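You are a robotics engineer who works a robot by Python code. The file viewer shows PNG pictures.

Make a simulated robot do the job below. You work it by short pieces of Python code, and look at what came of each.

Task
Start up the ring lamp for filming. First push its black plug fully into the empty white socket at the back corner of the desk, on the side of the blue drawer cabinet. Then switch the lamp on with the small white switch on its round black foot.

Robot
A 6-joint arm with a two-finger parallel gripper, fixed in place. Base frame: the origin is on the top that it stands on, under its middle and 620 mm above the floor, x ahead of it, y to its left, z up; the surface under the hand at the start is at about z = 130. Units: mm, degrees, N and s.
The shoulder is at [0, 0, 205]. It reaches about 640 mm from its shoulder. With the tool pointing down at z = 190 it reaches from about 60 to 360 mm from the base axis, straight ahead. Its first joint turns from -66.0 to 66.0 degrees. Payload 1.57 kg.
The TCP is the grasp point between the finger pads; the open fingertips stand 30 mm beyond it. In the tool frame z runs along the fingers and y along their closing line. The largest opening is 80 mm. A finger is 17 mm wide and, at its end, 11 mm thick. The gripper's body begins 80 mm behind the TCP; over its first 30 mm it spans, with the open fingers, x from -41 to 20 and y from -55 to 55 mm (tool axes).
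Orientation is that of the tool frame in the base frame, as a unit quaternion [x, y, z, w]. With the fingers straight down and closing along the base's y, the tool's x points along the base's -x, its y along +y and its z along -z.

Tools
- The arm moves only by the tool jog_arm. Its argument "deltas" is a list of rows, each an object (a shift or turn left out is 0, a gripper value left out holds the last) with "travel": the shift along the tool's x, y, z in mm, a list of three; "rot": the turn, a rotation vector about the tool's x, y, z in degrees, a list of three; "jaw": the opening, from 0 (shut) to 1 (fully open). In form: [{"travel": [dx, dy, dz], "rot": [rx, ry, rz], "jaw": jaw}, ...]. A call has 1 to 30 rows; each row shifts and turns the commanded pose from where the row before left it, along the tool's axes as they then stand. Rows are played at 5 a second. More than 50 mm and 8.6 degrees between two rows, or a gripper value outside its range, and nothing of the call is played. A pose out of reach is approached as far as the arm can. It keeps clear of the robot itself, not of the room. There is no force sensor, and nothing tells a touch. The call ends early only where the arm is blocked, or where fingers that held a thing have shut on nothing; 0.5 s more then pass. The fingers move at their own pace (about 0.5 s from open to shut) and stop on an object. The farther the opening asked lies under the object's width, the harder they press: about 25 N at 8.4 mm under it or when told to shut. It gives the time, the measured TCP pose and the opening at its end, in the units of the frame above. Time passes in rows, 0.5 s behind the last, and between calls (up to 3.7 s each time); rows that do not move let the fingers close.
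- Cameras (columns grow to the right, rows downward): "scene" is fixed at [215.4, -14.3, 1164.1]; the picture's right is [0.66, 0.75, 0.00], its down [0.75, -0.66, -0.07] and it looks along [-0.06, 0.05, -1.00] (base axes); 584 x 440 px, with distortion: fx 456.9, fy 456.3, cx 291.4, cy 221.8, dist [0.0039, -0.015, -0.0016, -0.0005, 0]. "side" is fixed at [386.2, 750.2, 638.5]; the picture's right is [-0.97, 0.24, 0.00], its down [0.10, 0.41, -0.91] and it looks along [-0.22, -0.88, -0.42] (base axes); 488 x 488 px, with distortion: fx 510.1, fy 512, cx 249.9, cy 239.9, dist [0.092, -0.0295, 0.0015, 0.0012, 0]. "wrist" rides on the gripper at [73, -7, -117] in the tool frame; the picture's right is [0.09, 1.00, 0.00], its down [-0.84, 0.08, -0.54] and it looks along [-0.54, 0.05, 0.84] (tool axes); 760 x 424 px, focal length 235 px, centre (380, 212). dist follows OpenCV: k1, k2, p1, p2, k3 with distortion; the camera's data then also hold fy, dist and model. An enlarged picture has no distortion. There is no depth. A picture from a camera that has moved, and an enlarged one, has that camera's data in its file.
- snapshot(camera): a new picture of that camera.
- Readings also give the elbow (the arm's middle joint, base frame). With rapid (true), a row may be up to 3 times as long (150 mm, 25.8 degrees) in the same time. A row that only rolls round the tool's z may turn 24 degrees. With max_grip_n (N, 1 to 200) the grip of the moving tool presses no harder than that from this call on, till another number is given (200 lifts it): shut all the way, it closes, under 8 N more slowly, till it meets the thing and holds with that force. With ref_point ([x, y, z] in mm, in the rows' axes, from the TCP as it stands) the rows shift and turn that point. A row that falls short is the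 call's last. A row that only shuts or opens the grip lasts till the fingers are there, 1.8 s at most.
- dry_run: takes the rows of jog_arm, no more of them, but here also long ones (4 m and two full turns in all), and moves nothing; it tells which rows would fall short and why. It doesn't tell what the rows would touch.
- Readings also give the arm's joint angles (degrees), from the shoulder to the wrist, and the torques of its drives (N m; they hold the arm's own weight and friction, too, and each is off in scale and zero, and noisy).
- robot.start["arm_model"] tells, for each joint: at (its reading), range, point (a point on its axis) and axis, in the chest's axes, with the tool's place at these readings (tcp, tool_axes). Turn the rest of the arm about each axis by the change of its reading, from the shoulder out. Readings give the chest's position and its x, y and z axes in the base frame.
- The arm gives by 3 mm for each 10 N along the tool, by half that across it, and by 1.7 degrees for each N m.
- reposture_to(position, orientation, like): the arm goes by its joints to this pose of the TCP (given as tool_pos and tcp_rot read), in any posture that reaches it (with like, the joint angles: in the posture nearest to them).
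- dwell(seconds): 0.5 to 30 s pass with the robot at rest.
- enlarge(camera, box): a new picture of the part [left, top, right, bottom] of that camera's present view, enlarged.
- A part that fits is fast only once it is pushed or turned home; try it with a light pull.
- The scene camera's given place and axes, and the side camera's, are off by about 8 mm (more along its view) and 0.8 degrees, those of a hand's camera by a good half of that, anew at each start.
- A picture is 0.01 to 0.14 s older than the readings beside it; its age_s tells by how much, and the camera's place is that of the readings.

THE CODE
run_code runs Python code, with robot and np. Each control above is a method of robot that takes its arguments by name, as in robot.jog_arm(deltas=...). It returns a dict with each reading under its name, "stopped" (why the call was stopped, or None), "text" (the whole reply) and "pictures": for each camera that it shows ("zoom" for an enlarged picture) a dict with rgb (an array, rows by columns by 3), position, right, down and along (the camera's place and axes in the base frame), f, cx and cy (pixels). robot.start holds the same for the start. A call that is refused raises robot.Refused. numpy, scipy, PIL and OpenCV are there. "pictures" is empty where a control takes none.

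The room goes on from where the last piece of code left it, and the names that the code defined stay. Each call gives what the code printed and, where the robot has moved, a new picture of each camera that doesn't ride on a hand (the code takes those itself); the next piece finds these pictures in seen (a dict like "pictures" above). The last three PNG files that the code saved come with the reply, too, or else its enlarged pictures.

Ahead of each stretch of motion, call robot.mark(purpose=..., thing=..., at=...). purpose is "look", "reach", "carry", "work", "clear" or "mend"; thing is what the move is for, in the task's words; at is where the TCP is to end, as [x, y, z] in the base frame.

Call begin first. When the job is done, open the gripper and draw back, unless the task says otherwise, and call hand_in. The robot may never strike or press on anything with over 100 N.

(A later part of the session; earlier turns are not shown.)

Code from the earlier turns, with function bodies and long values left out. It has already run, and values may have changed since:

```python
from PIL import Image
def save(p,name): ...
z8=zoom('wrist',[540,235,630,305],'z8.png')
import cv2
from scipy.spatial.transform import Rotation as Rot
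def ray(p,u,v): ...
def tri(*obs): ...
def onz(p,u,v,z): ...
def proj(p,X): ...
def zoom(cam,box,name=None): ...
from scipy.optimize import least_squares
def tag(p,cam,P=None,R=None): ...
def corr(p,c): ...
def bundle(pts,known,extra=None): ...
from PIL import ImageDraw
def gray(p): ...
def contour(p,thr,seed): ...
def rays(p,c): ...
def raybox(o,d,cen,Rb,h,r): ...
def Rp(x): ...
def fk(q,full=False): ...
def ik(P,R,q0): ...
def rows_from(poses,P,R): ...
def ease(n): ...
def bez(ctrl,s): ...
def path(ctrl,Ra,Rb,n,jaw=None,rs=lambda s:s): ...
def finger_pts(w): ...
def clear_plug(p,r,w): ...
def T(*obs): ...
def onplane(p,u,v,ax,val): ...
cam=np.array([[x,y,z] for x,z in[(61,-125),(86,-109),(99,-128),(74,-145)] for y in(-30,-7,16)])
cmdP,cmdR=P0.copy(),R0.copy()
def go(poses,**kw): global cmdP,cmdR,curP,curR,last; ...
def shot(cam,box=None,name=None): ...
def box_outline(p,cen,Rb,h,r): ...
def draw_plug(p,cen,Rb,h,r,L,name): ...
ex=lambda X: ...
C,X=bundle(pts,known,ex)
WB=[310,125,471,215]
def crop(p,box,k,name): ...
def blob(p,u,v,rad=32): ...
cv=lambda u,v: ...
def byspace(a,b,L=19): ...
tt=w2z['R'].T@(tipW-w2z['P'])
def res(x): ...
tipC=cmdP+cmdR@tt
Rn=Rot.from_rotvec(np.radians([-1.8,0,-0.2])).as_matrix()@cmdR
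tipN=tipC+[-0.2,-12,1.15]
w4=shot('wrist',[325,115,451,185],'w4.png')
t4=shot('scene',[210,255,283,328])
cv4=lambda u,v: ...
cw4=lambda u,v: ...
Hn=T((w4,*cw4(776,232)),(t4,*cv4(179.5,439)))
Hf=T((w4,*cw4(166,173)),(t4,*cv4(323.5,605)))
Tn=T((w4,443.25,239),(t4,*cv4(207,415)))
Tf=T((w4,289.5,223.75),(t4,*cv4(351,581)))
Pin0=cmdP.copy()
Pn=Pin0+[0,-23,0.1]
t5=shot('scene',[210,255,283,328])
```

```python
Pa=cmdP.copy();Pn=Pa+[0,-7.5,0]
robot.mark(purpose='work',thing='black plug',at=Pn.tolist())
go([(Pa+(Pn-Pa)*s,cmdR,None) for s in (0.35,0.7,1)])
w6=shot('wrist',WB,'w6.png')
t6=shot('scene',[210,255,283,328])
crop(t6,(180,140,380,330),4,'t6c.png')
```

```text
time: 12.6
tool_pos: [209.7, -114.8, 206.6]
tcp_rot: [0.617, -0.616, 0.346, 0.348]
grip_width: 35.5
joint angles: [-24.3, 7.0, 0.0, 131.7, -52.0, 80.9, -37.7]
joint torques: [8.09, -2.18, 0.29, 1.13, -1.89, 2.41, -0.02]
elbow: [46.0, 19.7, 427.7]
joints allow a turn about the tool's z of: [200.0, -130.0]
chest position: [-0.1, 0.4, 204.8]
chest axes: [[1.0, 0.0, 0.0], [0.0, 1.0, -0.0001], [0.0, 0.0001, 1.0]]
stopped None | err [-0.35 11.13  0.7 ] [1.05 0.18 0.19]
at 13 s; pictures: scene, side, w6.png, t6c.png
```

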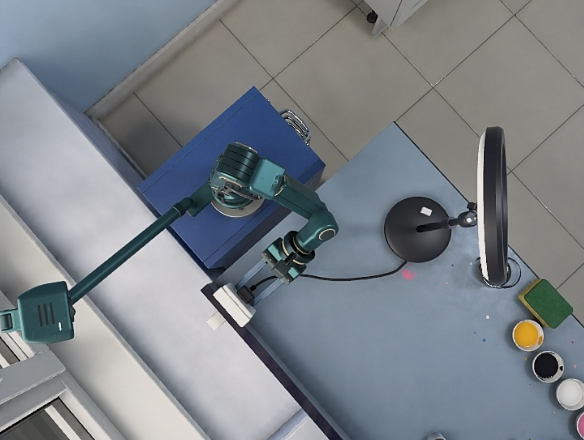

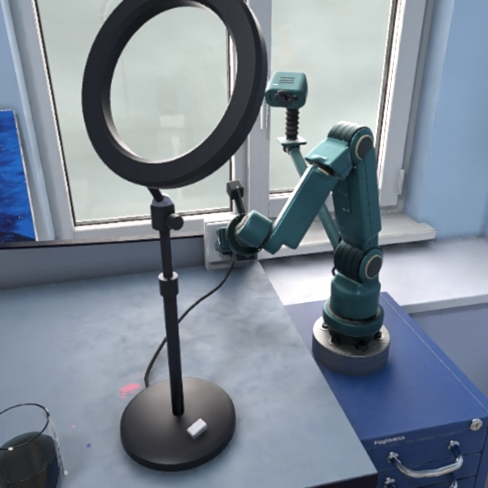

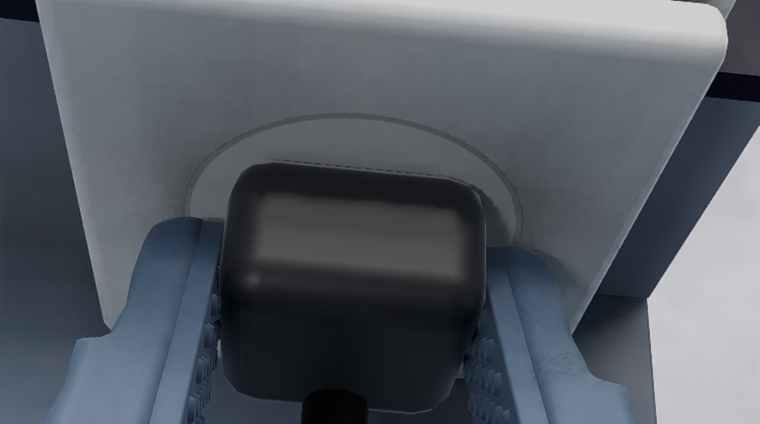

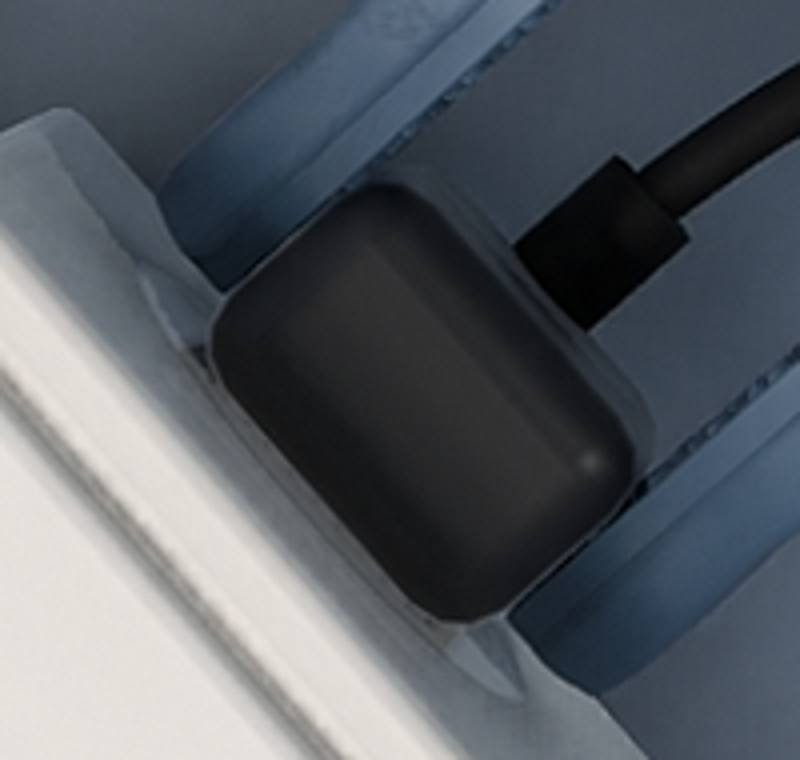

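```python
Pa=cmdP.copy();Pn=Pa+[0,-2,0]
robot.mark(purpose='work',thing='black plug',at=Pn.tolist())
go([(Pn,cmdR,None)])
t7=shot('scene',[210,255,283,328])
crop(t7,(180,140,380,330),4,'t7c.png')
def shift(a,b,box=(240,178,350,290)):
    A=cv2.GaussianBlur(gray(a).astype(np.float32),(0,0),1);B=cv2.GaussianBlur(gray(b).astype(np.float32),(0,0),1)
    Tm=A[box[1]:box[3],box[0]:box[2]]
    m=cv2.matchTemplate(B,Tm,cv2.TM_CCOEFF_NORMED);_,_,_,(x,y)=cv2.minMaxLoc(m)
    sub=lambda l,c,r:(l-r)/(2*(l-2*c+r))
    du=x+sub(*m[y,x-1:x+2])-box[0];dv=y+sub(*m[y-1:y+2,x])-box[1]
    return onplane(a,290+du,230+dv,2,205)-onplane(a,290,230,2,205)
print('t4->t6',shift(t6,t4),'t5->t6',shift(t6,t5),'t6->t7',shift(t6,t7))
l1=shot('scene',[300,110,560,340],'l1.png')
l2=shot('side',[100,360,260,488],'l2.png')
```

```text
time: 13.2
tool_pos: [211.0, -117.4, 207.6]
tcp_rot: [0.616, -0.615, 0.346, 0.348]
grip_width: 35.5
joint angles: [-23.9, 6.9, 0.0, 131.9, -52.3, 80.8, -37.7]
joint torques: [8.68, -2.4, 0.29, 1.09, -2.21, 2.63, 0.05]
elbow: [46.0, 19.7, 427.7]
joints allow a turn about the tool's z of: [210.0, -130.0]
chest position: [-0.1, 0.4, 204.8]
chest axes: [[1.0, 0.0, 0.0], [0.0, 1.0, -0.0001], [0.0, 0.0001, 1.0]]
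stopped None | err [ 0.95 10.53  1.7 ] [0.97 0.18 0.19]
t4->t6 [-73.08 -20.12   0.  ] t5->t6 [0.13 3.74 0.  ] t6->t7 [-0.08 -0.21  0.  ]
at 13 s; pictures: scene, side, t7c.png, l1.png, l2.png
```

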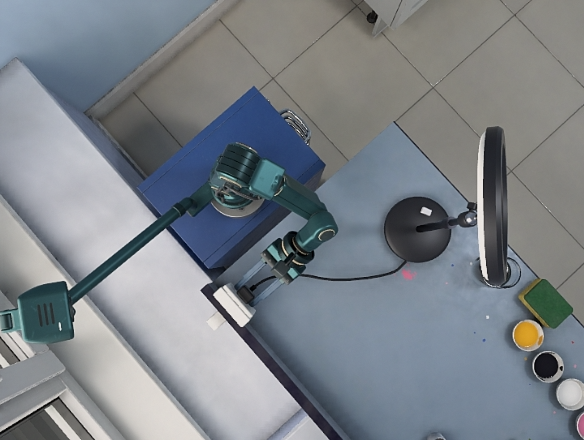

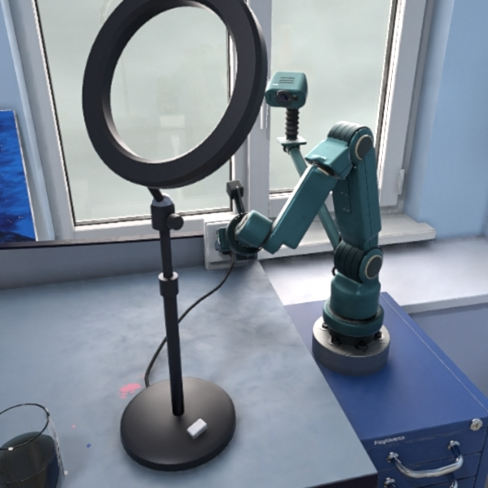

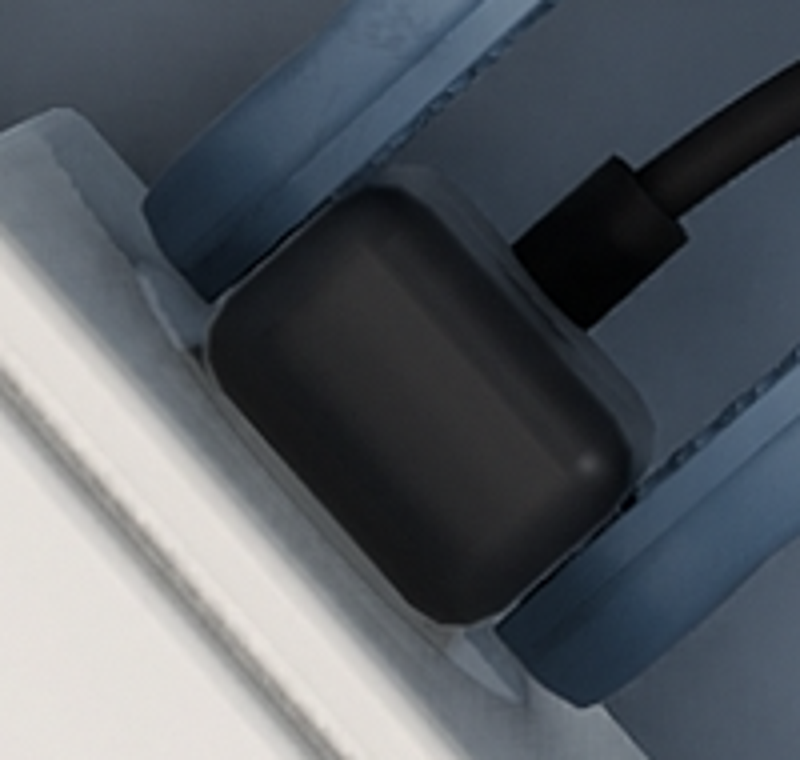

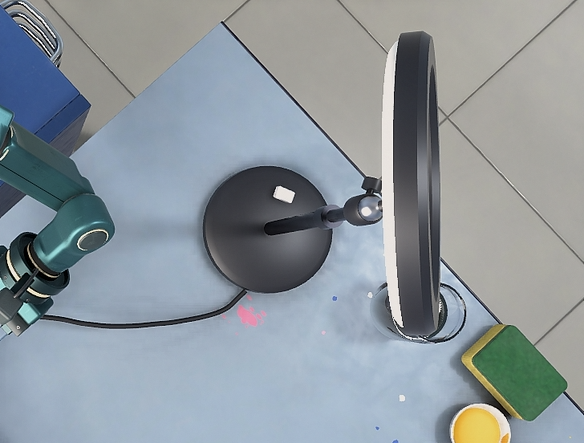

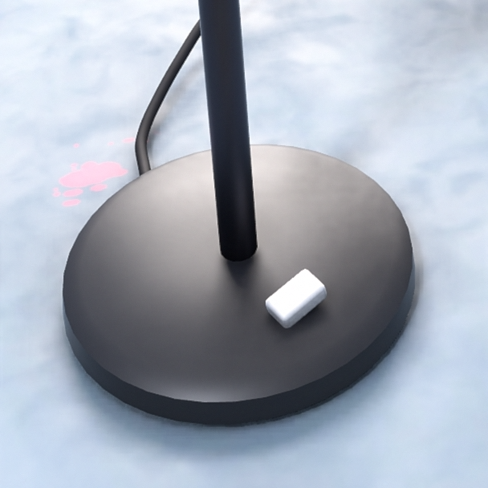

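```python
Pa=cmdP.copy();Pn=Pa+[0,12.2,0.5]
robot.mark(purpose='work',thing='black plug',at=Pn.tolist())
go([(Pa+(Pn-Pa)*s,cmdR,None) for s in (0.45,0.8,1)])
t8=shot('scene',[210,255,283,328])
crop(t8,(180,140,380,330),4,'t8c.png')
print('t7->t8',shift(t7,t8,(250,200,335,275)),shift(t7,t8,(312,175,356,225)))
sw1=shot('side',[158,390,238,470]);crop(sw1,(150,150,330,330),5,'sw1.png')
sw2=shot('scene',[390,175,463,248]);crop(sw2,(235,165,350,275),7,'sw2.png')
```

```text
time: 14.0
tool_pos: [210.2, -116.9, 207.6]
tcp_rot: [-0.613, 0.614, -0.35, -0.353]
grip_width: 34.8
joint angles: [-24.3, 7.6, 0.0, 132.2, -52.6, 81.1, -36.6]
joint torques: [-1.24, -1.77, 0.31, -1.42, -0.09, 0.23, -0.01]
elbow: [49.2, 22.5, 426.4]
joints allow a turn about the tool's z of: [200.0, -130.0]
chest position: [-0.1, 0.4, 204.8]
chest axes: [[1.0, 0.0, 0.0], [0.0, 1.0, 0.0], [0.0, 0.0, 1.0]]
stopped None | err [ 0.15 -1.17  1.2 ] [0.18 0.17 0.01]
t7->t8 [0.09 0.32 0.  ] [0.13 0.07 0.  ]
at 14 s; pictures: scene, side, t8c.png, sw1.png, sw2.png
```

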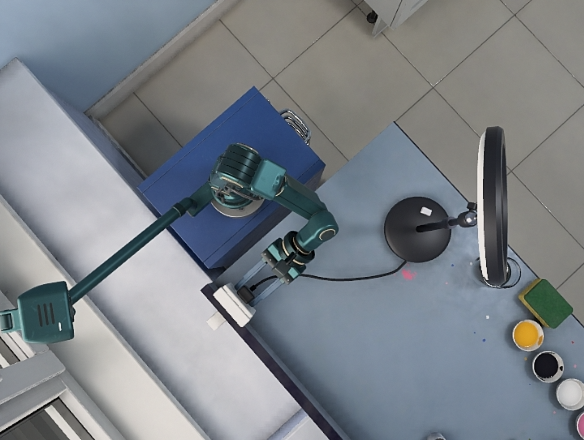

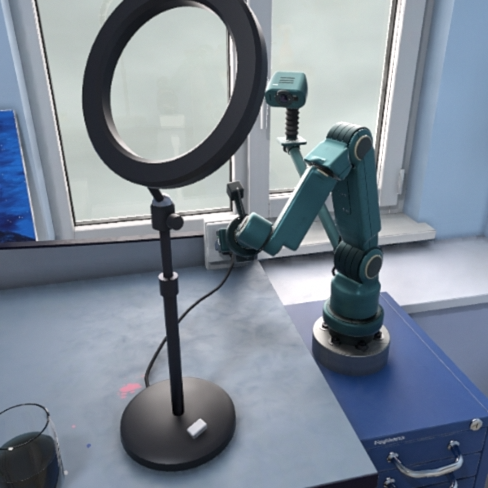

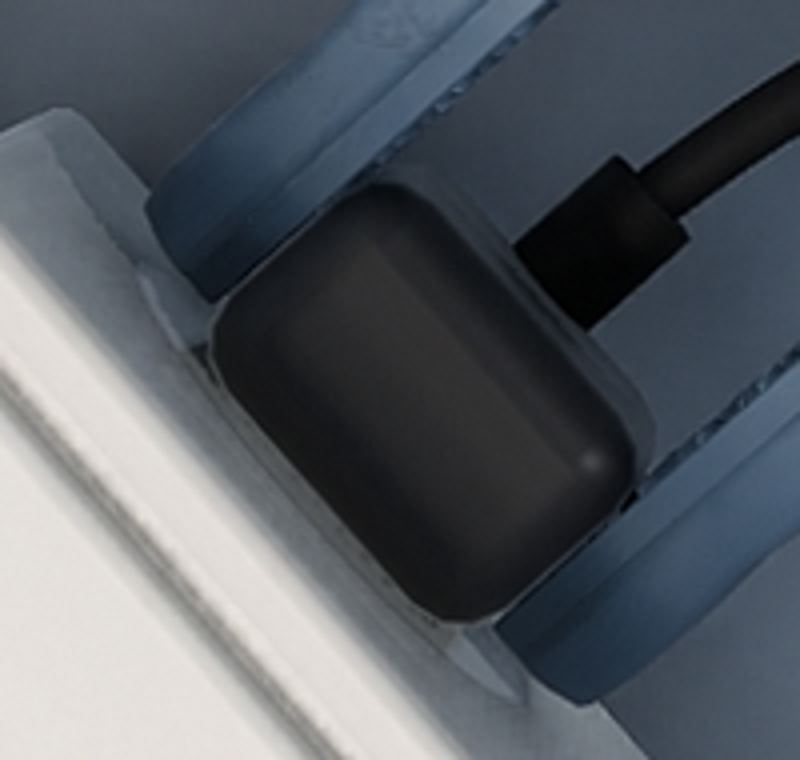

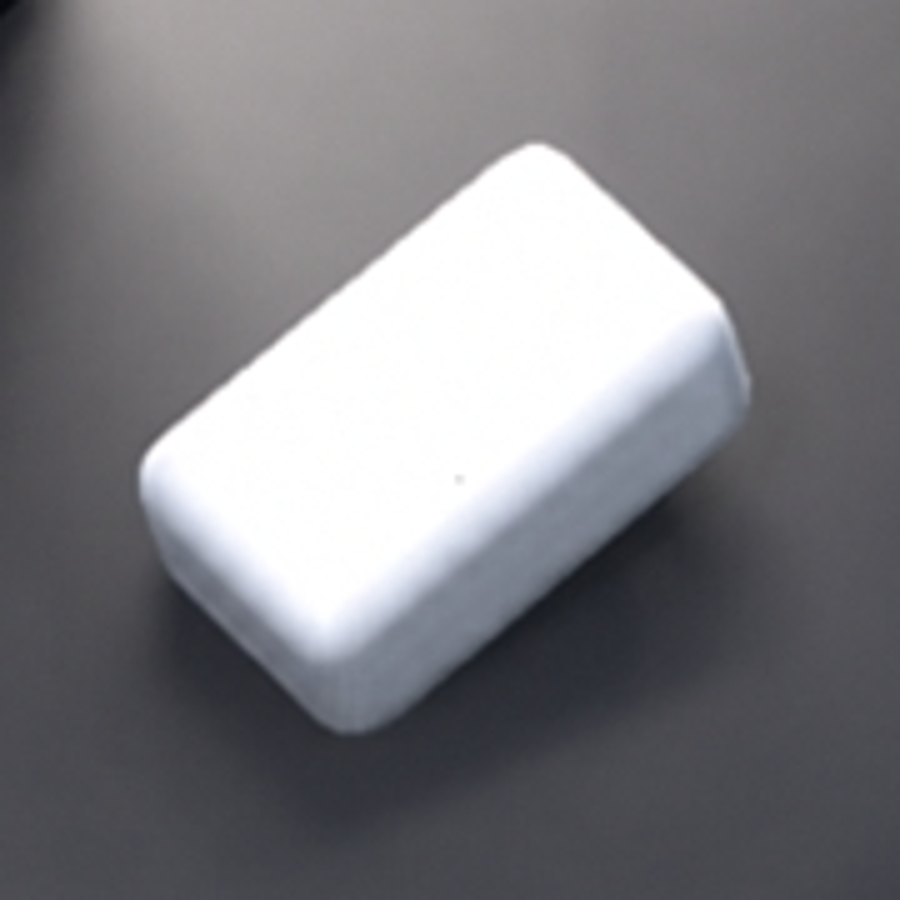

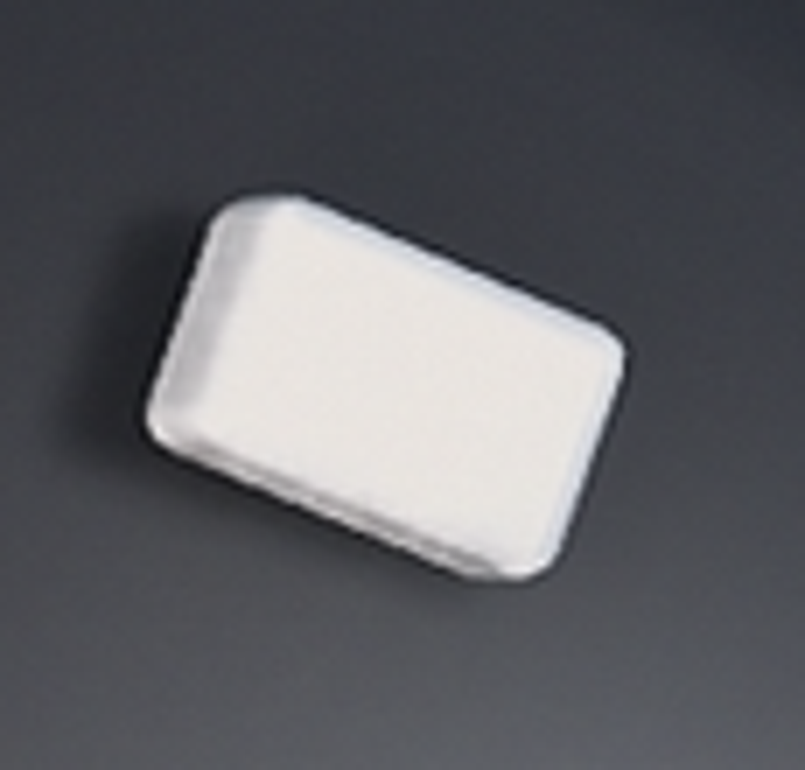

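```python
cs=np.array([(150+u/5,150+v/5) for u,v in[(139,475),(148,452),(250,368),(380,262),(505,157),(537,141),(565,153),(645,228),(720,294),(738,335),(751,385),(742,420),(640,513),(520,616),(395,722),(355,735),(325,725),(245,650),(172,575),(152,530)]])
ct=np.array([(235+u/7,165+v/7) for u,v in[(144,420),(155,380),(180,305),(208,230),(235,200),(290,193),(400,235),(510,280),(610,323),(628,355),(605,435),(575,520),(558,563),(525,581),(475,578),(370,535),(260,488),(160,445)]])
def Rsw(x): return Rot.from_euler('ZY',[x[3],x[8]],degrees=True).as_matrix()
def res(x):
    return np.concatenate([raybox(*rays(corr(p,C),c),x[:3]+o*np.array([x[9],0,0]),Rsw(x),x[4:7],x[7]) for p,c,o in((sw1,cs,1),(sw2,ct,-1))])
s=least_squares(res,[337,272,154,25,11,7.5,4,2,0,0]);print(s.x,np.std(s.fun),np.sqrt(np.diag(np.linalg.inv(s.jac.T@s.jac)))*np.std(s.fun))
sw=s.x
for e in(-1,0,1): print(e,sw[:3]+Rsw(sw)@[e*(sw[4]-2),0,sw[6]])
print('pole foot',T((l2,239,249),(l1,270,228)))
sd=tag(dict(seen['side']),'side');scn=tag(dict(seen['scene']),'scene')
print('ball',T((sd,161,203),(l1,369,208)))
print('ring centre',T((sd,176,82),(l1,412,185)))
print('ring ends',onplane(l1,415,33,2,590),onplane(l1,415,337,2,590))
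crop(z8,(330,170,480,295),6,'z8c.png')
```

```text
[336.98 273.16 154.31  28.17  11.11   7.12   3.99   2.2   11.27  -0.15] 0.07667931758544509 [0.02 0.02 0.03 0.2  0.04 0.04 0.08 0.12 0.33 0.02]
-1 [329.79 269.31 160.  ]
0 [337.66 273.53 158.22]
1 [345.54 277.75 156.44]
pole foot (array([355.53, 236.01, 150.06]), array([0.37, 0.37]))
ball (array([356.44, 234.95, 439.26]), array([0.42, 0.42]))
ring centre (array([335.73, 225.28, 560.27]), array([4.04, 4.04]))
ring ends [262.19 283.39 590.  ] [405.43 147.19 590.  ]
at 14 s; pictures: z8c.png
```

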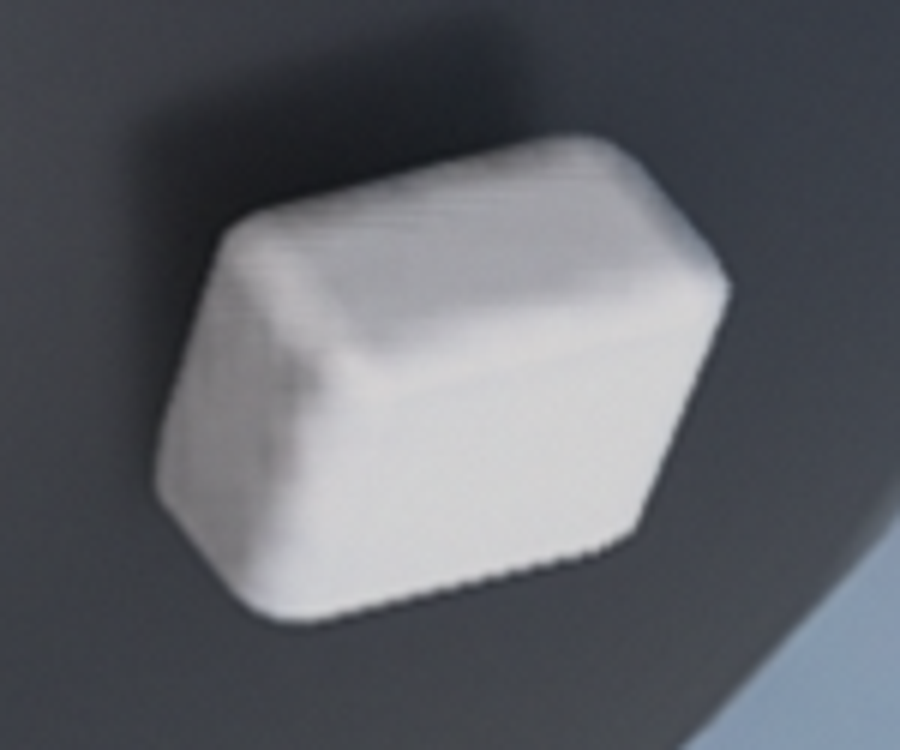

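```python
az=np.radians(28.2);ti=np.radians(40)
u_=np.array([np.cos(az),np.sin(az),0]);up=np.array([0,0,1.])
tz=u_*np.sin(ti)-up*np.cos(ti);txx=-u_*np.cos(ti)-up*np.sin(ti)
Rw=np.c_[txx,np.cross(tz,txx),tz]
K=sw[:3]+Rsw(sw)@[-7.6,0,sw[6]];edge=np.array([8.5,0,30])
Pk=K-Rw@edge;Pw=Pk+[0,0,10]
print(K,Pk)
Pr=cmdP+[0,32,34]
rel=[(cmdP+[0,-1,0],cmdR,0.62),(cmdP+[0,0,0],cmdR,0.62)]+path([cmdP,cmdP+[0,18,12],Pr],cmdR,cmdR,4,jaw=0.62)
pw=path([Pr,Pr+[15,70,25],Pw-70*u_+[0,0,65],Pw],cmdR,Rw,21,jaw=0.0,rs=lambda s:s/0.95)
q=np.array(last['joint angles'])
hand=np.array([[x,y,z] for x in(-42,20) for y in(-55,0,55) for z in(-80,-110,-150)]+[[x,y,z] for x in(-8.5,8.5) for y in(-16,16) for z in(-60,-30,0,30)]+cam.tolist())
for p,r,j in rel+pw:
    q,e=ik(p,r,q);Q=p+hand@r.T
    print(p,q,round(e,1),'pole',round(np.linalg.norm(Q[:,:2]-[356,235.5],axis=1).min()-9),'zmin',round(Q[:,2].min()),'wrist',p-214*r[:,2])
print(max(np.linalg.norm(r['rot']) for r in rows_from(pw,Pr,cmdR)))
print(robot.dry_run(deltas=rows_from(rel+pw,cmdP,cmdR))['text'])
```

```text
[331.09 270.01 159.71] [319.84 263.98 188.15]
[ 210.05 -116.73  206.4 ] [-24.28   7.68   0.   132.47 -52.79  80.99 -36.19] 0.0 pole 212 zmin 184 wrist [210.69  68.22 314.04]
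[ 210.05 -115.73  206.4 ] [-24.55   7.75   0.   132.36 -52.6   81.15 -36.12] 0.0 pole 211 zmin 184 wrist [210.69  69.22 314.04]
[ 210.05 -108.76  211.55] [-26.39   7.54   0.   130.74 -51.1   83.23 -36.82] 0.0 pole 205 zmin 189 wrist [210.69  76.2  319.19]
[210.05 -98.73 220.9 ] [-28.93   7.13   0.   127.96 -49.14  86.61 -38.16] 0.0 pole 196 zmin 198 wrist [210.69  86.22 328.54]
[210.05 -89.44 232.07] [-31.16   6.66   0.   124.79 -47.56  90.25 -39.8 ] 0.0 pole 187 zmin 210 wrist [210.69  95.51 339.71]
[210.05 -83.73 240.4 ] [-32.47   6.34   0.   122.47 -46.75  92.77 -41.05] 0.0 pole 182 zmin 218 wrist [210.69 101.22 348.04]
[211.29 -77.78 242.33] [-32.62   6.04   0.   119.57 -44.89  93.43 -41.25] 0.0 pole 178 zmin 219 wrist [213.   102.3  357.93]
[212.88 -69.67 244.51] [-32.92   5.86   0.   116.01 -42.59  94.32 -41.2 ] 0.0 pole 173 zmin 219 wrist [215.47 104.05 369.46]
[214.89 -59.03 246.82] [-33.42   5.88   0.   111.8  -39.88  95.41 -40.72] 0.0 pole 167 zmin 220 wrist [217.92 106.64 382.25]
[217.36 -45.57 249.13] [-34.16   6.16   0.   107.02 -36.81  96.65 -39.63] 0.0 pole 159 zmin 221 wrist [220.12 110.22 395.82]
[220.35 -29.11 251.28] [-35.13   6.72   0.   101.8  -33.46  97.92 -37.79] 0.0 pole 151 zmin 221 wrist [221.86 114.86 409.6 ]
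[223.9   -9.68 253.11] [-36.35   7.54   0.    96.33 -29.93  99.02 -35.07] 0.0 pole 142 zmin 221 wrist [222.94 120.56 422.9 ]
[228.05  12.5  254.44] [-37.8    8.57   0.    90.86 -26.35  99.69 -31.43] 0.0 pole 132 zmin 222 wrist [223.19 127.24 435.02]
[232.83  37.01 255.11] [-39.42   9.72   0.    85.74 -22.87  99.62 -26.93] 0.0 pole 122 zmin 221 wrist [222.52 134.71 445.23]
[238.22  63.22 254.97] [-41.19  10.86   0.    81.36 -19.66  98.51 -21.7 ] 0.0 pole 113 zmin 221 wrist [220.92 142.72 452.9 ]
[244.22  90.34 253.92] [-43.03  11.86   0.    78.1  -16.92  96.09 -15.95] 0.0 pole 104 zmin 220 wrist [218.44 150.99 457.52]
[250.78 117.49 251.88] [-44.88  12.6    0.    76.29 -14.79  92.21  -9.91] 0.0 pole 97 zmin 218 wrist [215.25 159.18 458.75]
[257.82 143.79 248.82] [-46.67  13.02   0.    76.1  -13.41  86.86  -3.75] 0.0 pole 88 zmin 215 wrist [211.54 166.95 456.47]
[265.23 168.4  244.8 ] [-48.34  13.16   0.    77.48 -12.82  80.21   2.42] 0.0 pole 76 zmin 211 wrist [207.58 173.99 450.81]
[272.89 190.62 239.89] [-49.82  13.09   0.    80.18 -13.05  72.54   8.6 ] 0.0 pole 66 zmin 206 wrist [203.61 180.05 442.09]
[280.66 209.96 234.26] [-51.05  12.96   0.    83.89 -14.15  64.2   14.88] 0.0 pole 47 zmin 201 wrist [199.88 184.95 430.85]
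[288.35 226.11 228.11] [-52.01  12.86   0.    88.24 -16.2   55.57  21.42] 0.0 pole 33 zmin 196 wrist [196.55 188.58 417.74]
[295.79 239.04 221.67] [-52.64  12.89   0.    92.97 -19.39  46.99  28.49] 0.0 pole 22 zmin 190 wrist [193.76 190.98 403.53]
[302.82 248.9  215.2 ] [-52.92  13.07   0.    97.84 -24.06  38.74  36.47] 0.0 pole 17 zmin 185 wrist [191.55 192.23 388.98]
[309.26 256.04 208.96] [-52.77  13.37   0.   102.74 -30.82  31.09  45.96] 0.0 pole 16 zmin 180 wrist [189.9  192.52 374.84]
[314.97 260.9  203.21] [-52.35  15.04   0.   103.09 -33.39  28.55  49.03] 0.0 pole 17 zmin 175 wrist [193.74 195.89 367.14]
[319.84 263.98 198.15] [-51.91  16.75   0.   102.21 -33.86  27.65  49.32] 0.0 pole 18 zmin 170 wrist [198.61 198.97 362.08]
7.26460125444408
every row is in reach
at 14 s; pictures: scene, side
```

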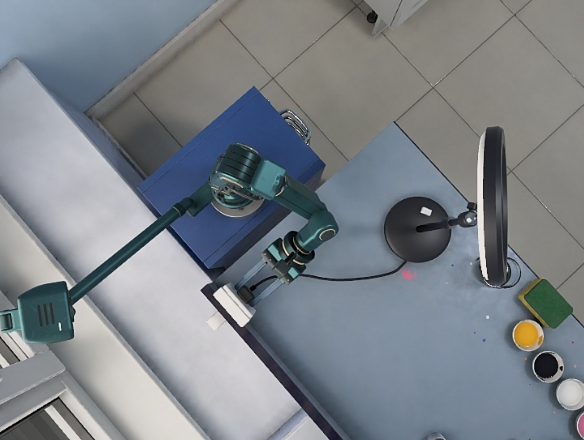

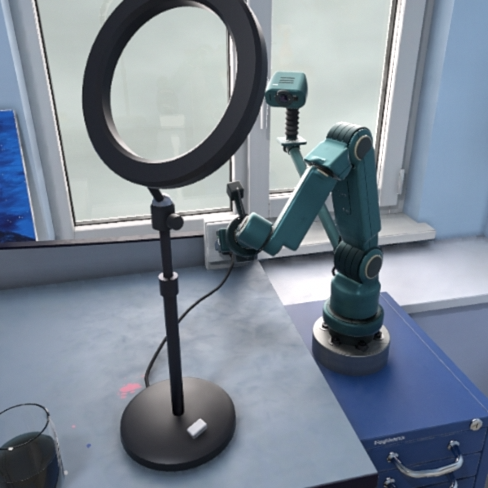

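```python
robot.mark(purpose='clear',thing='black plug',at=Pr.tolist())
rel=[(cmdP.copy(),cmdR,0.62)]+path([cmdP,cmdP+[0,18,12],Pr],cmdR,cmdR,4,jaw=0.62)
go(rel)
t9=shot('scene',[210,255,283,328])
crop(t9,(180,140,380,330),4,'t9c.png')
print('t7->t9',shift(t7,t9,(250,200,335,275)),shift(t7,t9,(312,175,356,225)))
w9=shot('wrist',[300,110,470,205],'w9.png')
s9=shot('side',[190,205,270,285],'s9.png')
```

```text
time: 15.7
tool_pos: [209.6, -81.6, 239.2]
tcp_rot: [-0.613, 0.614, -0.351, -0.352]
grip_width: 50.0
joint angles: [-32.6, 6.4, 0.0, 122.3, -46.5, 92.8, -41.2]
joint torques: [-0.29, -2.21, 0.32, -2.24, -0.77, 0.65, -0.02]
elbow: [42.9, 25.8, 428.9]
joints allow a turn about the tool's z of: [210.0, -130.0]
chest position: [-0.1, 0.4, 204.8]
chest axes: [[1.0, 0.0, 0.0], [0.0, 1.0, 0.0], [0.0, 0.0, 1.0]]
stopped None | err [-0.45  2.13 -1.2 ] [0.18 0.03 0.09]
t7->t9 [0.12 0.21 0.  ] [0.29 0.24 0.  ]
at 16 s; pictures: scene, side, t9c.png, w9.png, s9.png
```

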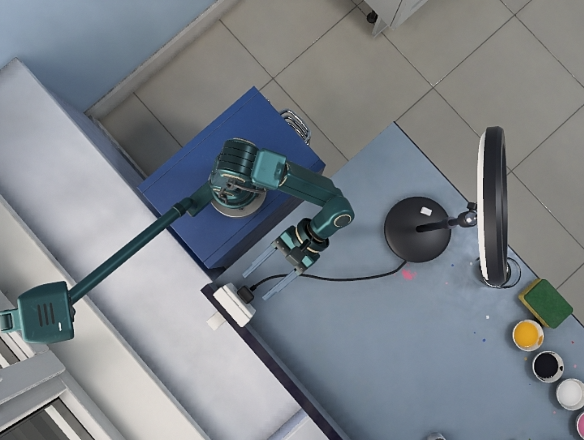

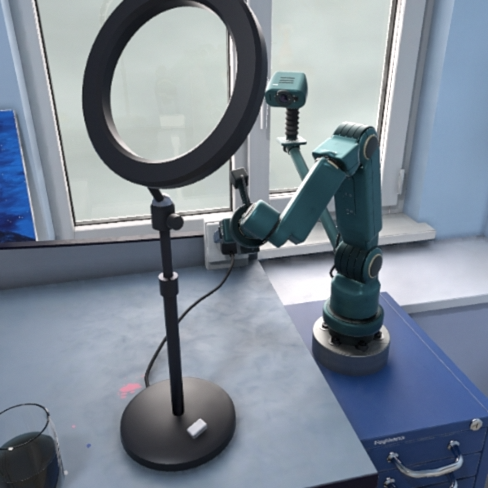

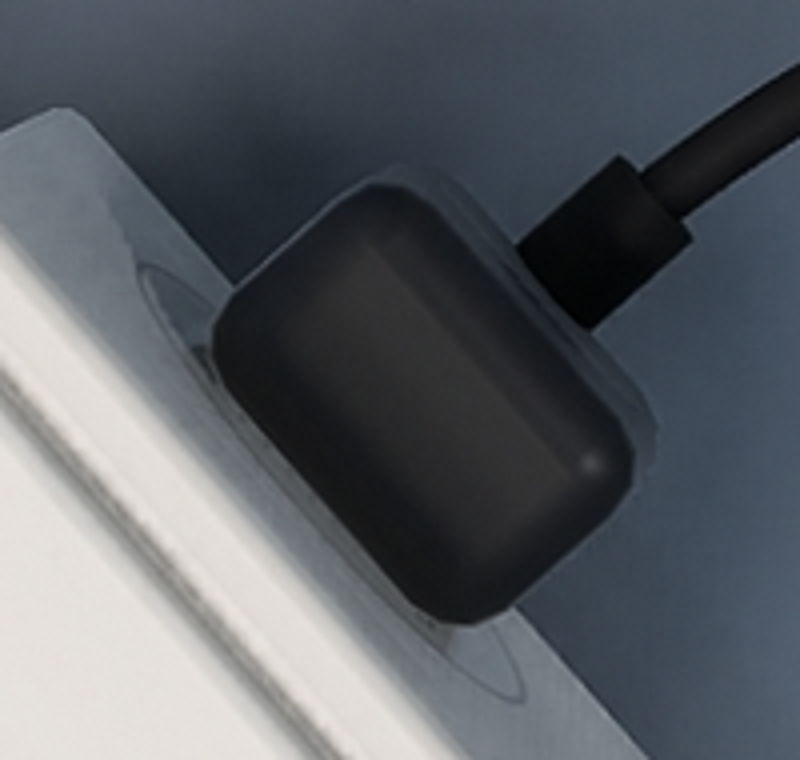

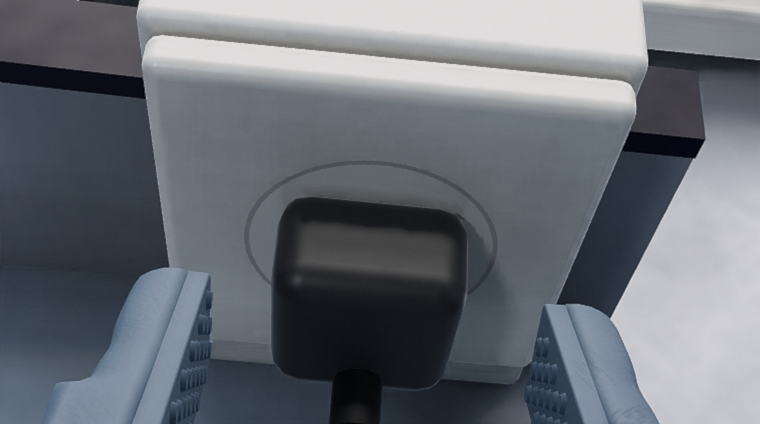

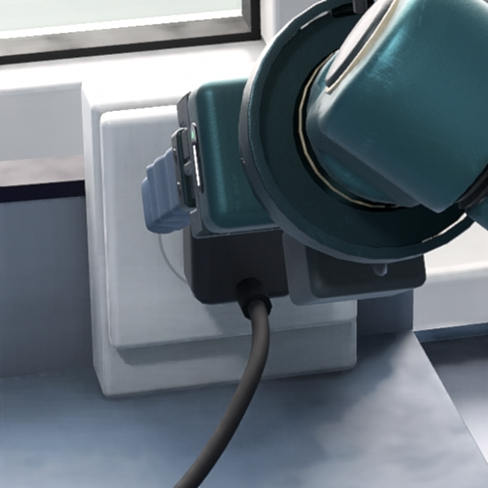

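```python
off_scene=seen['scene']['rgb'].copy()
pw=path([cmdP,cmdP+[15,70,12],Pw-70*u_+[0,0,50],Pw],cmdR,Rw,19,jaw=0.0,rs=lambda s:s/0.95)
pw=[(p,r,0.62 if i<2 else 0.0) for i,(p,r,_) in enumerate(pw)]
print(max(np.linalg.norm(r['rot']) for r in rows_from(pw,cmdP,cmdR)))
dr=robot.dry_run(deltas=rows_from(pw,cmdP,cmdR))['text'];print(dr)
if 'every row' in dr:
    robot.mark(purpose='reach',thing='small white switch',at=Pw.tolist())
    go(pw)
    w10=shot('wrist',[320,135,446,205],'w10.png')
    s10=shot('side',[165,380,245,460],'s10.png')
    t10=shot('scene',[385,170,458,243],'t10.png')
```

```text
8.02828235225872
every row is in reach
time: 20.0
tool_pos: [319.7, 266.0, 199.0]
tcp_rot: [-0.229, 0.911, 0.083, 0.332]
grip_width: 0.0
joint angles: [-52.3, 16.8, 0.0, 101.8, -33.8, 28.1, 49.4]
joint torques: [0.42, -3.78, 0.25, -2.68, -0.63, -0.42, 0.04]
elbow: [53.9, 68.1, 416.8]
joints allow a turn about the tool's z of: [120.0, -220.0]
chest position: [-0.1, 0.4, 204.8]
chest axes: [[1.0, 0.0, 0.0], [0.0, 1.0, 0.0], [0.0, 0.0, 1.0]]
stopped None | err [-0.14  2.02  0.85] [-0.03 -0.05  0.  ]
at 20 s; pictures: scene, side, w10.png, s10.png, t10.png
```

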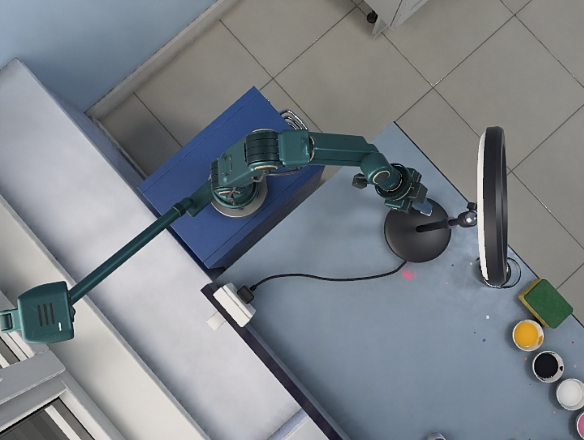

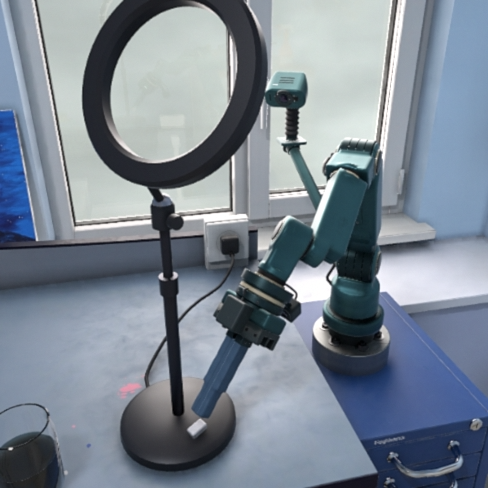

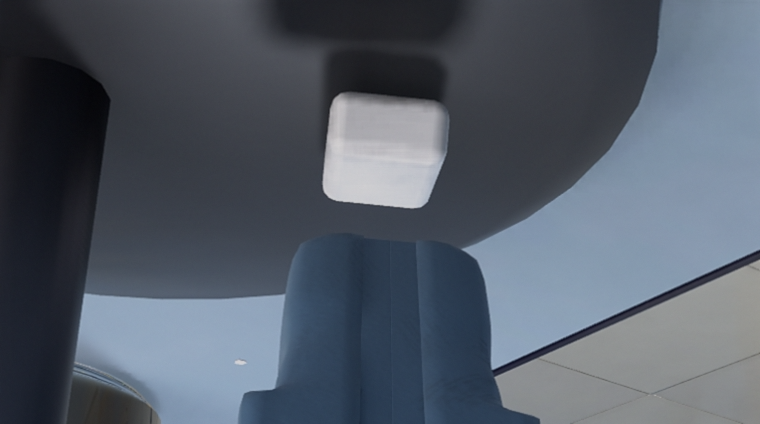

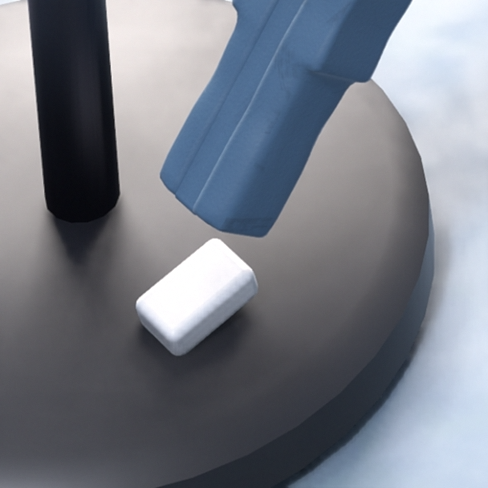

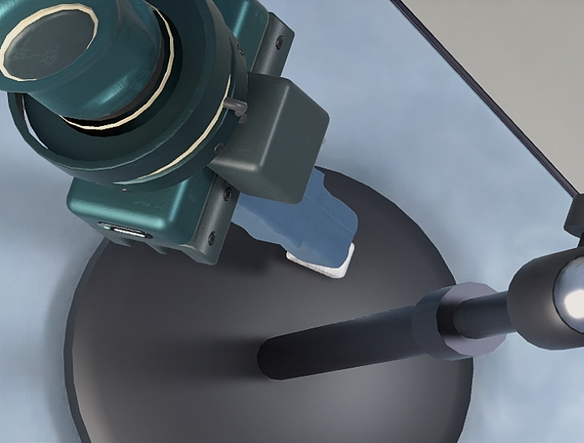

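```python
for nm,p in(('o1.png',w10),('o2.png',s10),('o3.png',t10)):
    q=corr(p,C);k=3
    c=proj(q,K+[0,0,5]);b=(int(c[0]-130),int(c[1]-120),int(c[0]+130),int(c[1]+120))
    im=Image.fromarray(p['rgb']).crop(b).resize((260*k,240*k),Image.BICUBIC);dd=ImageDraw.Draw(im)
    f=lambda Xw:tuple((proj(q,Xw)-b[:2])*k)
    o=[f(cmdP+cmdR@np.array(t)) for t in[(8.5,-11,30),(8.5,11,30),(-8.5,11,30),(-8.5,-11,30),(8.5,-11,30)]]
    dd.line(o,fill='yellow');dd.line([f(cmdP+cmdR@np.array([8.5,0,30])),f(cmdP+cmdR@np.array([-8.5,0,30])),f(cmdP+cmdR@np.array([-8.5,0,0]))],fill='yellow')
    dd.line([f(cmdP+cmdR@edge),f(K)],fill='red',width=2)
    o=box_outline(q,sw[:3],Rsw(sw),sw[4:7],sw[7]);o=[tuple((a-b[:2])*k) for a in o];dd.line(o+o[:1],fill='lime')
    im.save(nm)
```

```text
at 20 s; pictures: o1.png, o2.png, o3.png
```

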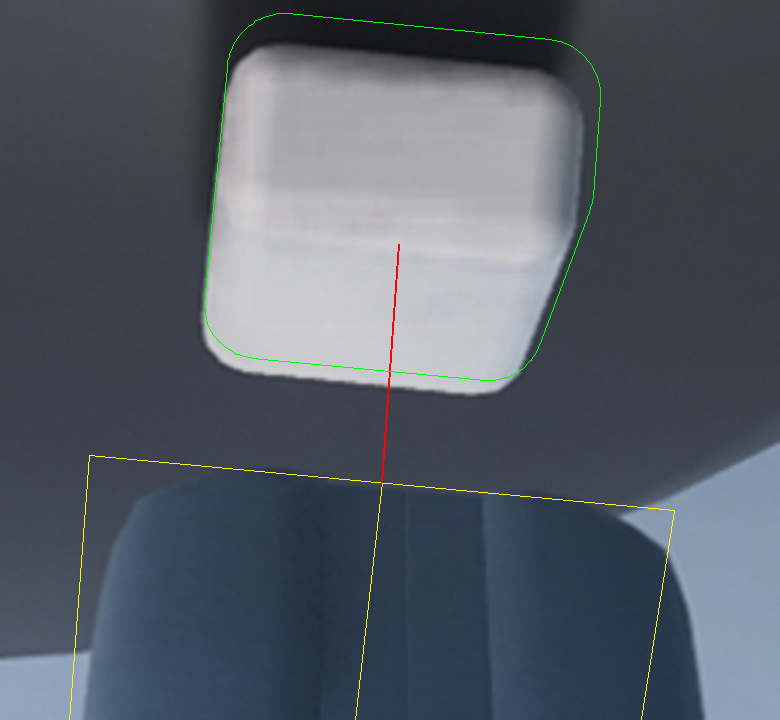

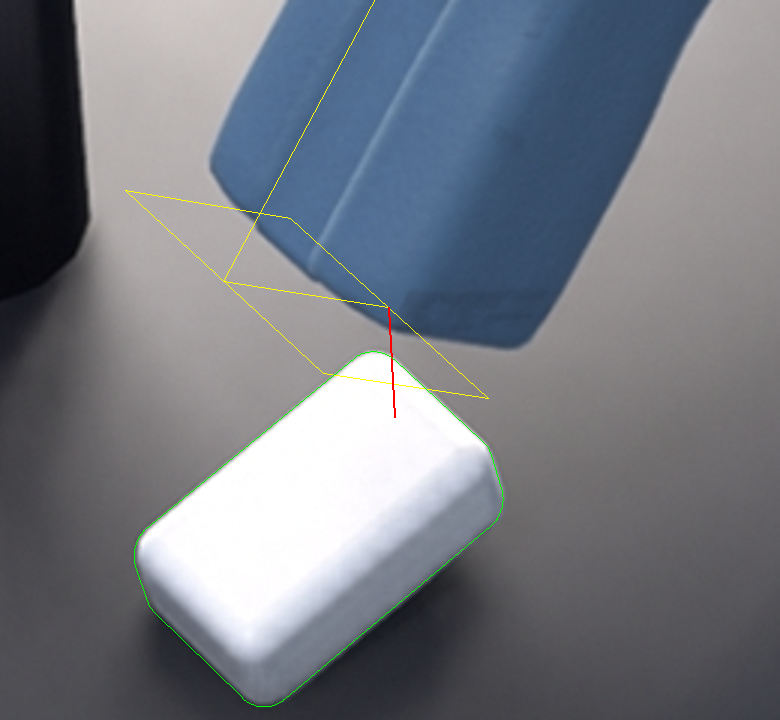

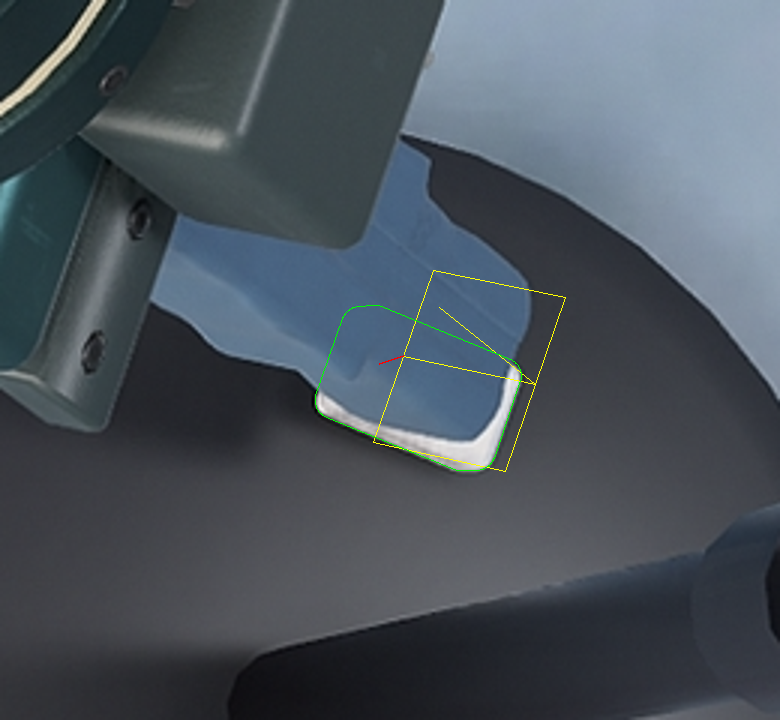

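```python
def back(p,u,v):
    c=proj(corr(p,C),K+[0,0,5]);return (p,int(c[0]-130)+u/3,int(c[1]-120)+v/3)
E1=T(back(s10,285,252),back(t10,514,360));print(E1,cmdP+cmdR@[-8.5,0,30])
for wd in(14,15,16,17):
    E=E1[0]+wd*cmdR[:,0];dlt=E-K
    c=proj(corr(s10,C),K+[0,0,5])
    print(wd,E,'along',dlt@u_,'side',dlt@np.cross(up,u_),'z',dlt[2],(proj(corr(s10,C),E+9.5*cmdR[:,1]-1*cmdR[:,2])-[int(c[0]-130),int(c[1]-120)])*3)
# from the wrist picture: rocker outline, fitted by shift only
cwk=contour({'rgb':255-w10['rgb']},130,(385,150))[::6]+.5
s=least_squares(lambda x:raybox(*rays(corr(w10,C),cwk),sw[:3]+x,Rsw(sw),sw[4:7],sw[7]),[0,0,0.]);print('wrist shift',s.x,s.x@u_,np.std(s.fun))
print(w10['position'],cmdP+cmdR@[73,-7,-117])
```

```text
(array([338.5 , 275.88, 181.89]), array([0.12, 0.12])) [342.57 276.17 180.63]
14 [329.05 270.81 172.89] along -1.4199225378129139 side 1.6695012803720317 z 13.184870331646238 [512.31 339.66]
15 [328.38 270.45 172.25] along -2.1859669809319 side 1.6695012803720728 z 12.542082721959702 [521.79 341.14]
16 [327.7  270.09 171.6 ] along -2.952011424050863 side 1.669501280372037 z 11.899295112273165 [531.24 342.62]
17 [327.03 269.73 170.96] along -3.718055867169876 side 1.669501280372028 z 11.25650750258663 [540.67 344.09]
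wrist shift [12.18  6.76 -6.46] 13.930238946884606 0.2099046944716373
[206.3 197.  241.3] [207.58 195.84 240.85]
at 20 s; pictures: none, as the robot has not moved
```

```python
hov=last
Pa=cmdP.copy();lat=2.0*u_-1.5*np.cross(up,u_)
pp=[(Pa+lat*a+[0,0,-h],cmdR,None) for a,h in[(0.5,4),(0.9,8.5),(1,12),(1,14.8),(1,17)]]
robot.mark(purpose='work',thing='small white switch',at=pp[-1][0].tolist())
go(pp)
w11=shot('wrist',[320,135,446,205],'w11.png')
s11=shot('side',[165,380,245,460],'s11.png')
```

```text
time: 21.2
tool_pos: [322.5, 264.4, 184.8]
tcp_rot: [-0.23, 0.91, 0.083, 0.334]
grip_width: 0.0
joint angles: [-51.3, 17.9, 0.0, 105.4, -39.1, 23.7, 54.6]
joint torques: [-1.15, -0.55, 0.27, -0.72, 0.02, -0.18, 0.08]
elbow: [59.2, 72.0, 416.0]
joints allow a turn about the tool's z of: [120.0, -230.0]
chest position: [-0.1, 0.4, 204.8]
chest axes: [[1.0, 0.0, 0.0001], [0.0, 1.0, 0.0001], [-0.0001, -0.0001, 1.0]]
stopped None | err [0.19 0.8  3.65] [-0.   -0.31  0.11]
at 21 s; pictures: scene, side, w11.png, s11.png
```

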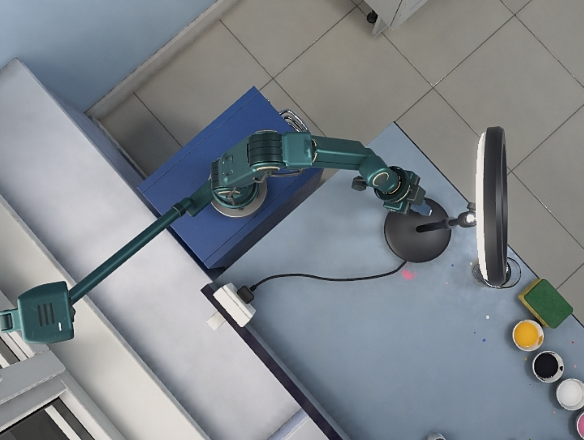

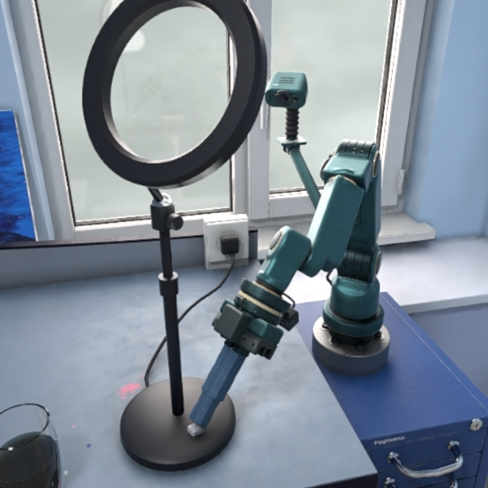

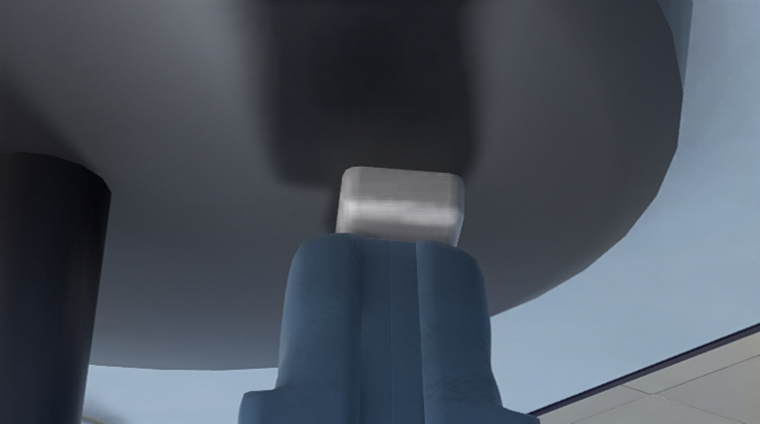

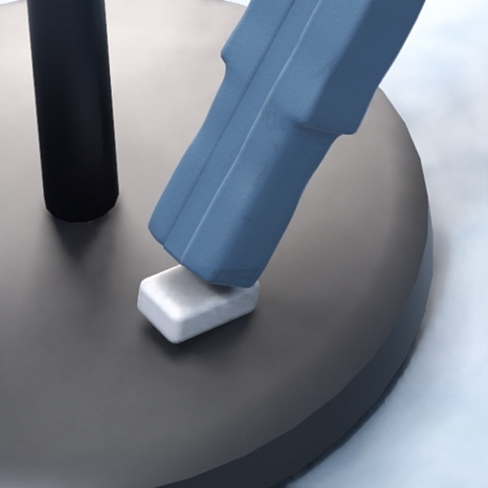

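```python
Pe=cmdP-85*u_+[0,0,70]
Re=Rot.from_rotvec(np.cross(up,u_)*np.radians(12)).as_matrix()@cmdR
pe=path([cmdP,cmdP+[0,0,42],Pe],cmdR,Re,8,rs=lambda s:(s-.15)/.85)
pe=[(p,r,1.0 if (cmdP-p)@u_>30 else 0.0) for p,r,_ in pe]
q=np.array(last['joint angles'])
for p,r,j in pe:
    q,e=ik(p,r,q);Q=p+np.vstack([hand,finger_pts(80*j)])@r.T
    print(p,q,j,'pole',round(np.linalg.norm(Q[:,:2]-[356,235.5],axis=1).min()-9),'zmin',round(Q[:,2].min()))
dr=robot.dry_run(deltas=rows_from(pe,cmdP,cmdR))['text'];print(dr,Re[:,2])
if 'every row' in dr and Re[2,2]<cmdR[2,2]:
    robot.mark(purpose='clear',thing='small white switch',at=Pe.tolist())
    go(pe)
    e1=shot('side',[158,390,238,470],'e1.png')
    e2=shot('scene',[300,110,560,340]);Image.fromarray(np.hstack([l1['rgb'],e2['rgb']])).save('e2.png')
    e3=shot('side',[190,205,270,285],'e3.png')
    e4=shot('scene',[210,255,283,328]);print('plug shift',shift(t9,e4,(250,200,335,275)),shift(t9,e4,(312,175,356,225)))
```

```text
[321.81 263.33 187.91] [-51.25  17.66   0.   104.41 -36.92  24.78  52.36] 0.0 pole 16 zmin 159
[319.36 262.02 197.25] [-51.72  16.78   0.   101.67 -32.08  28.43  47.48] 0.0 pole 16 zmin 169
[313.55 258.91 208.23] [-52.22  15.86   0.    97.28 -25.63  34.77  41.04] 0.0 pole 16 zmin 179
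[303.58 253.56 219.65] [-52.86  14.18   0.    94.09 -21.34  41.22  36.98] 0.0 pole 19 zmin 190
[289.86 246.2  230.37] [-53.78  11.72   0.    92.46 -18.62  47.17  34.82] 1.0 pole 21 zmin 201
[274.15 237.78 239.5 ] [-54.97   8.8    0.    92.19 -16.96  52.24  34.01] 1.0 pole 39 zmin 209
[259.11 229.72 246.49] [-56.26   5.93   0.    92.7  -16.    56.23  34.03] 1.0 pole 57 zmin 216
[247.4  223.43 251.15] [-57.38   3.67   0.    93.39 -15.49  58.99  34.37] 1.0 pole 71 zmin 221
every row is in reach [ 0.41  0.22 -0.88]
time: 23.3
tool_pos: [247.3, 224.8, 252.0]
tcp_rot: [-0.236, 0.941, 0.06, 0.234]
grip_width: 79.8
joint angles: [-57.6, 4.0, 0.0, 92.9, -15.5, 59.1, 34.6]
joint torques: [0.34, -2.7, 0.28, -3.09, -0.56, -0.23, -0.02]
elbow: [22.3, 32.1, 432.2]
joints allow a turn about the tool's z of: [130.0, -200.0]
chest position: [-0.1, 0.4, 204.8]
chest axes: [[1.0, 0.0, 0.0], [0.0, 1.0, 0.0], [0.0, 0.0, 1.0]]
stopped None | err [-0.1   1.37  0.85] [ 0.11  0.1  -0.01]
plug shift [-0.13  0.14  0.  ] [-0.06  0.01  0.  ]
at 23 s; pictures: scene, side, e1.png, e2.png, e3.png
```

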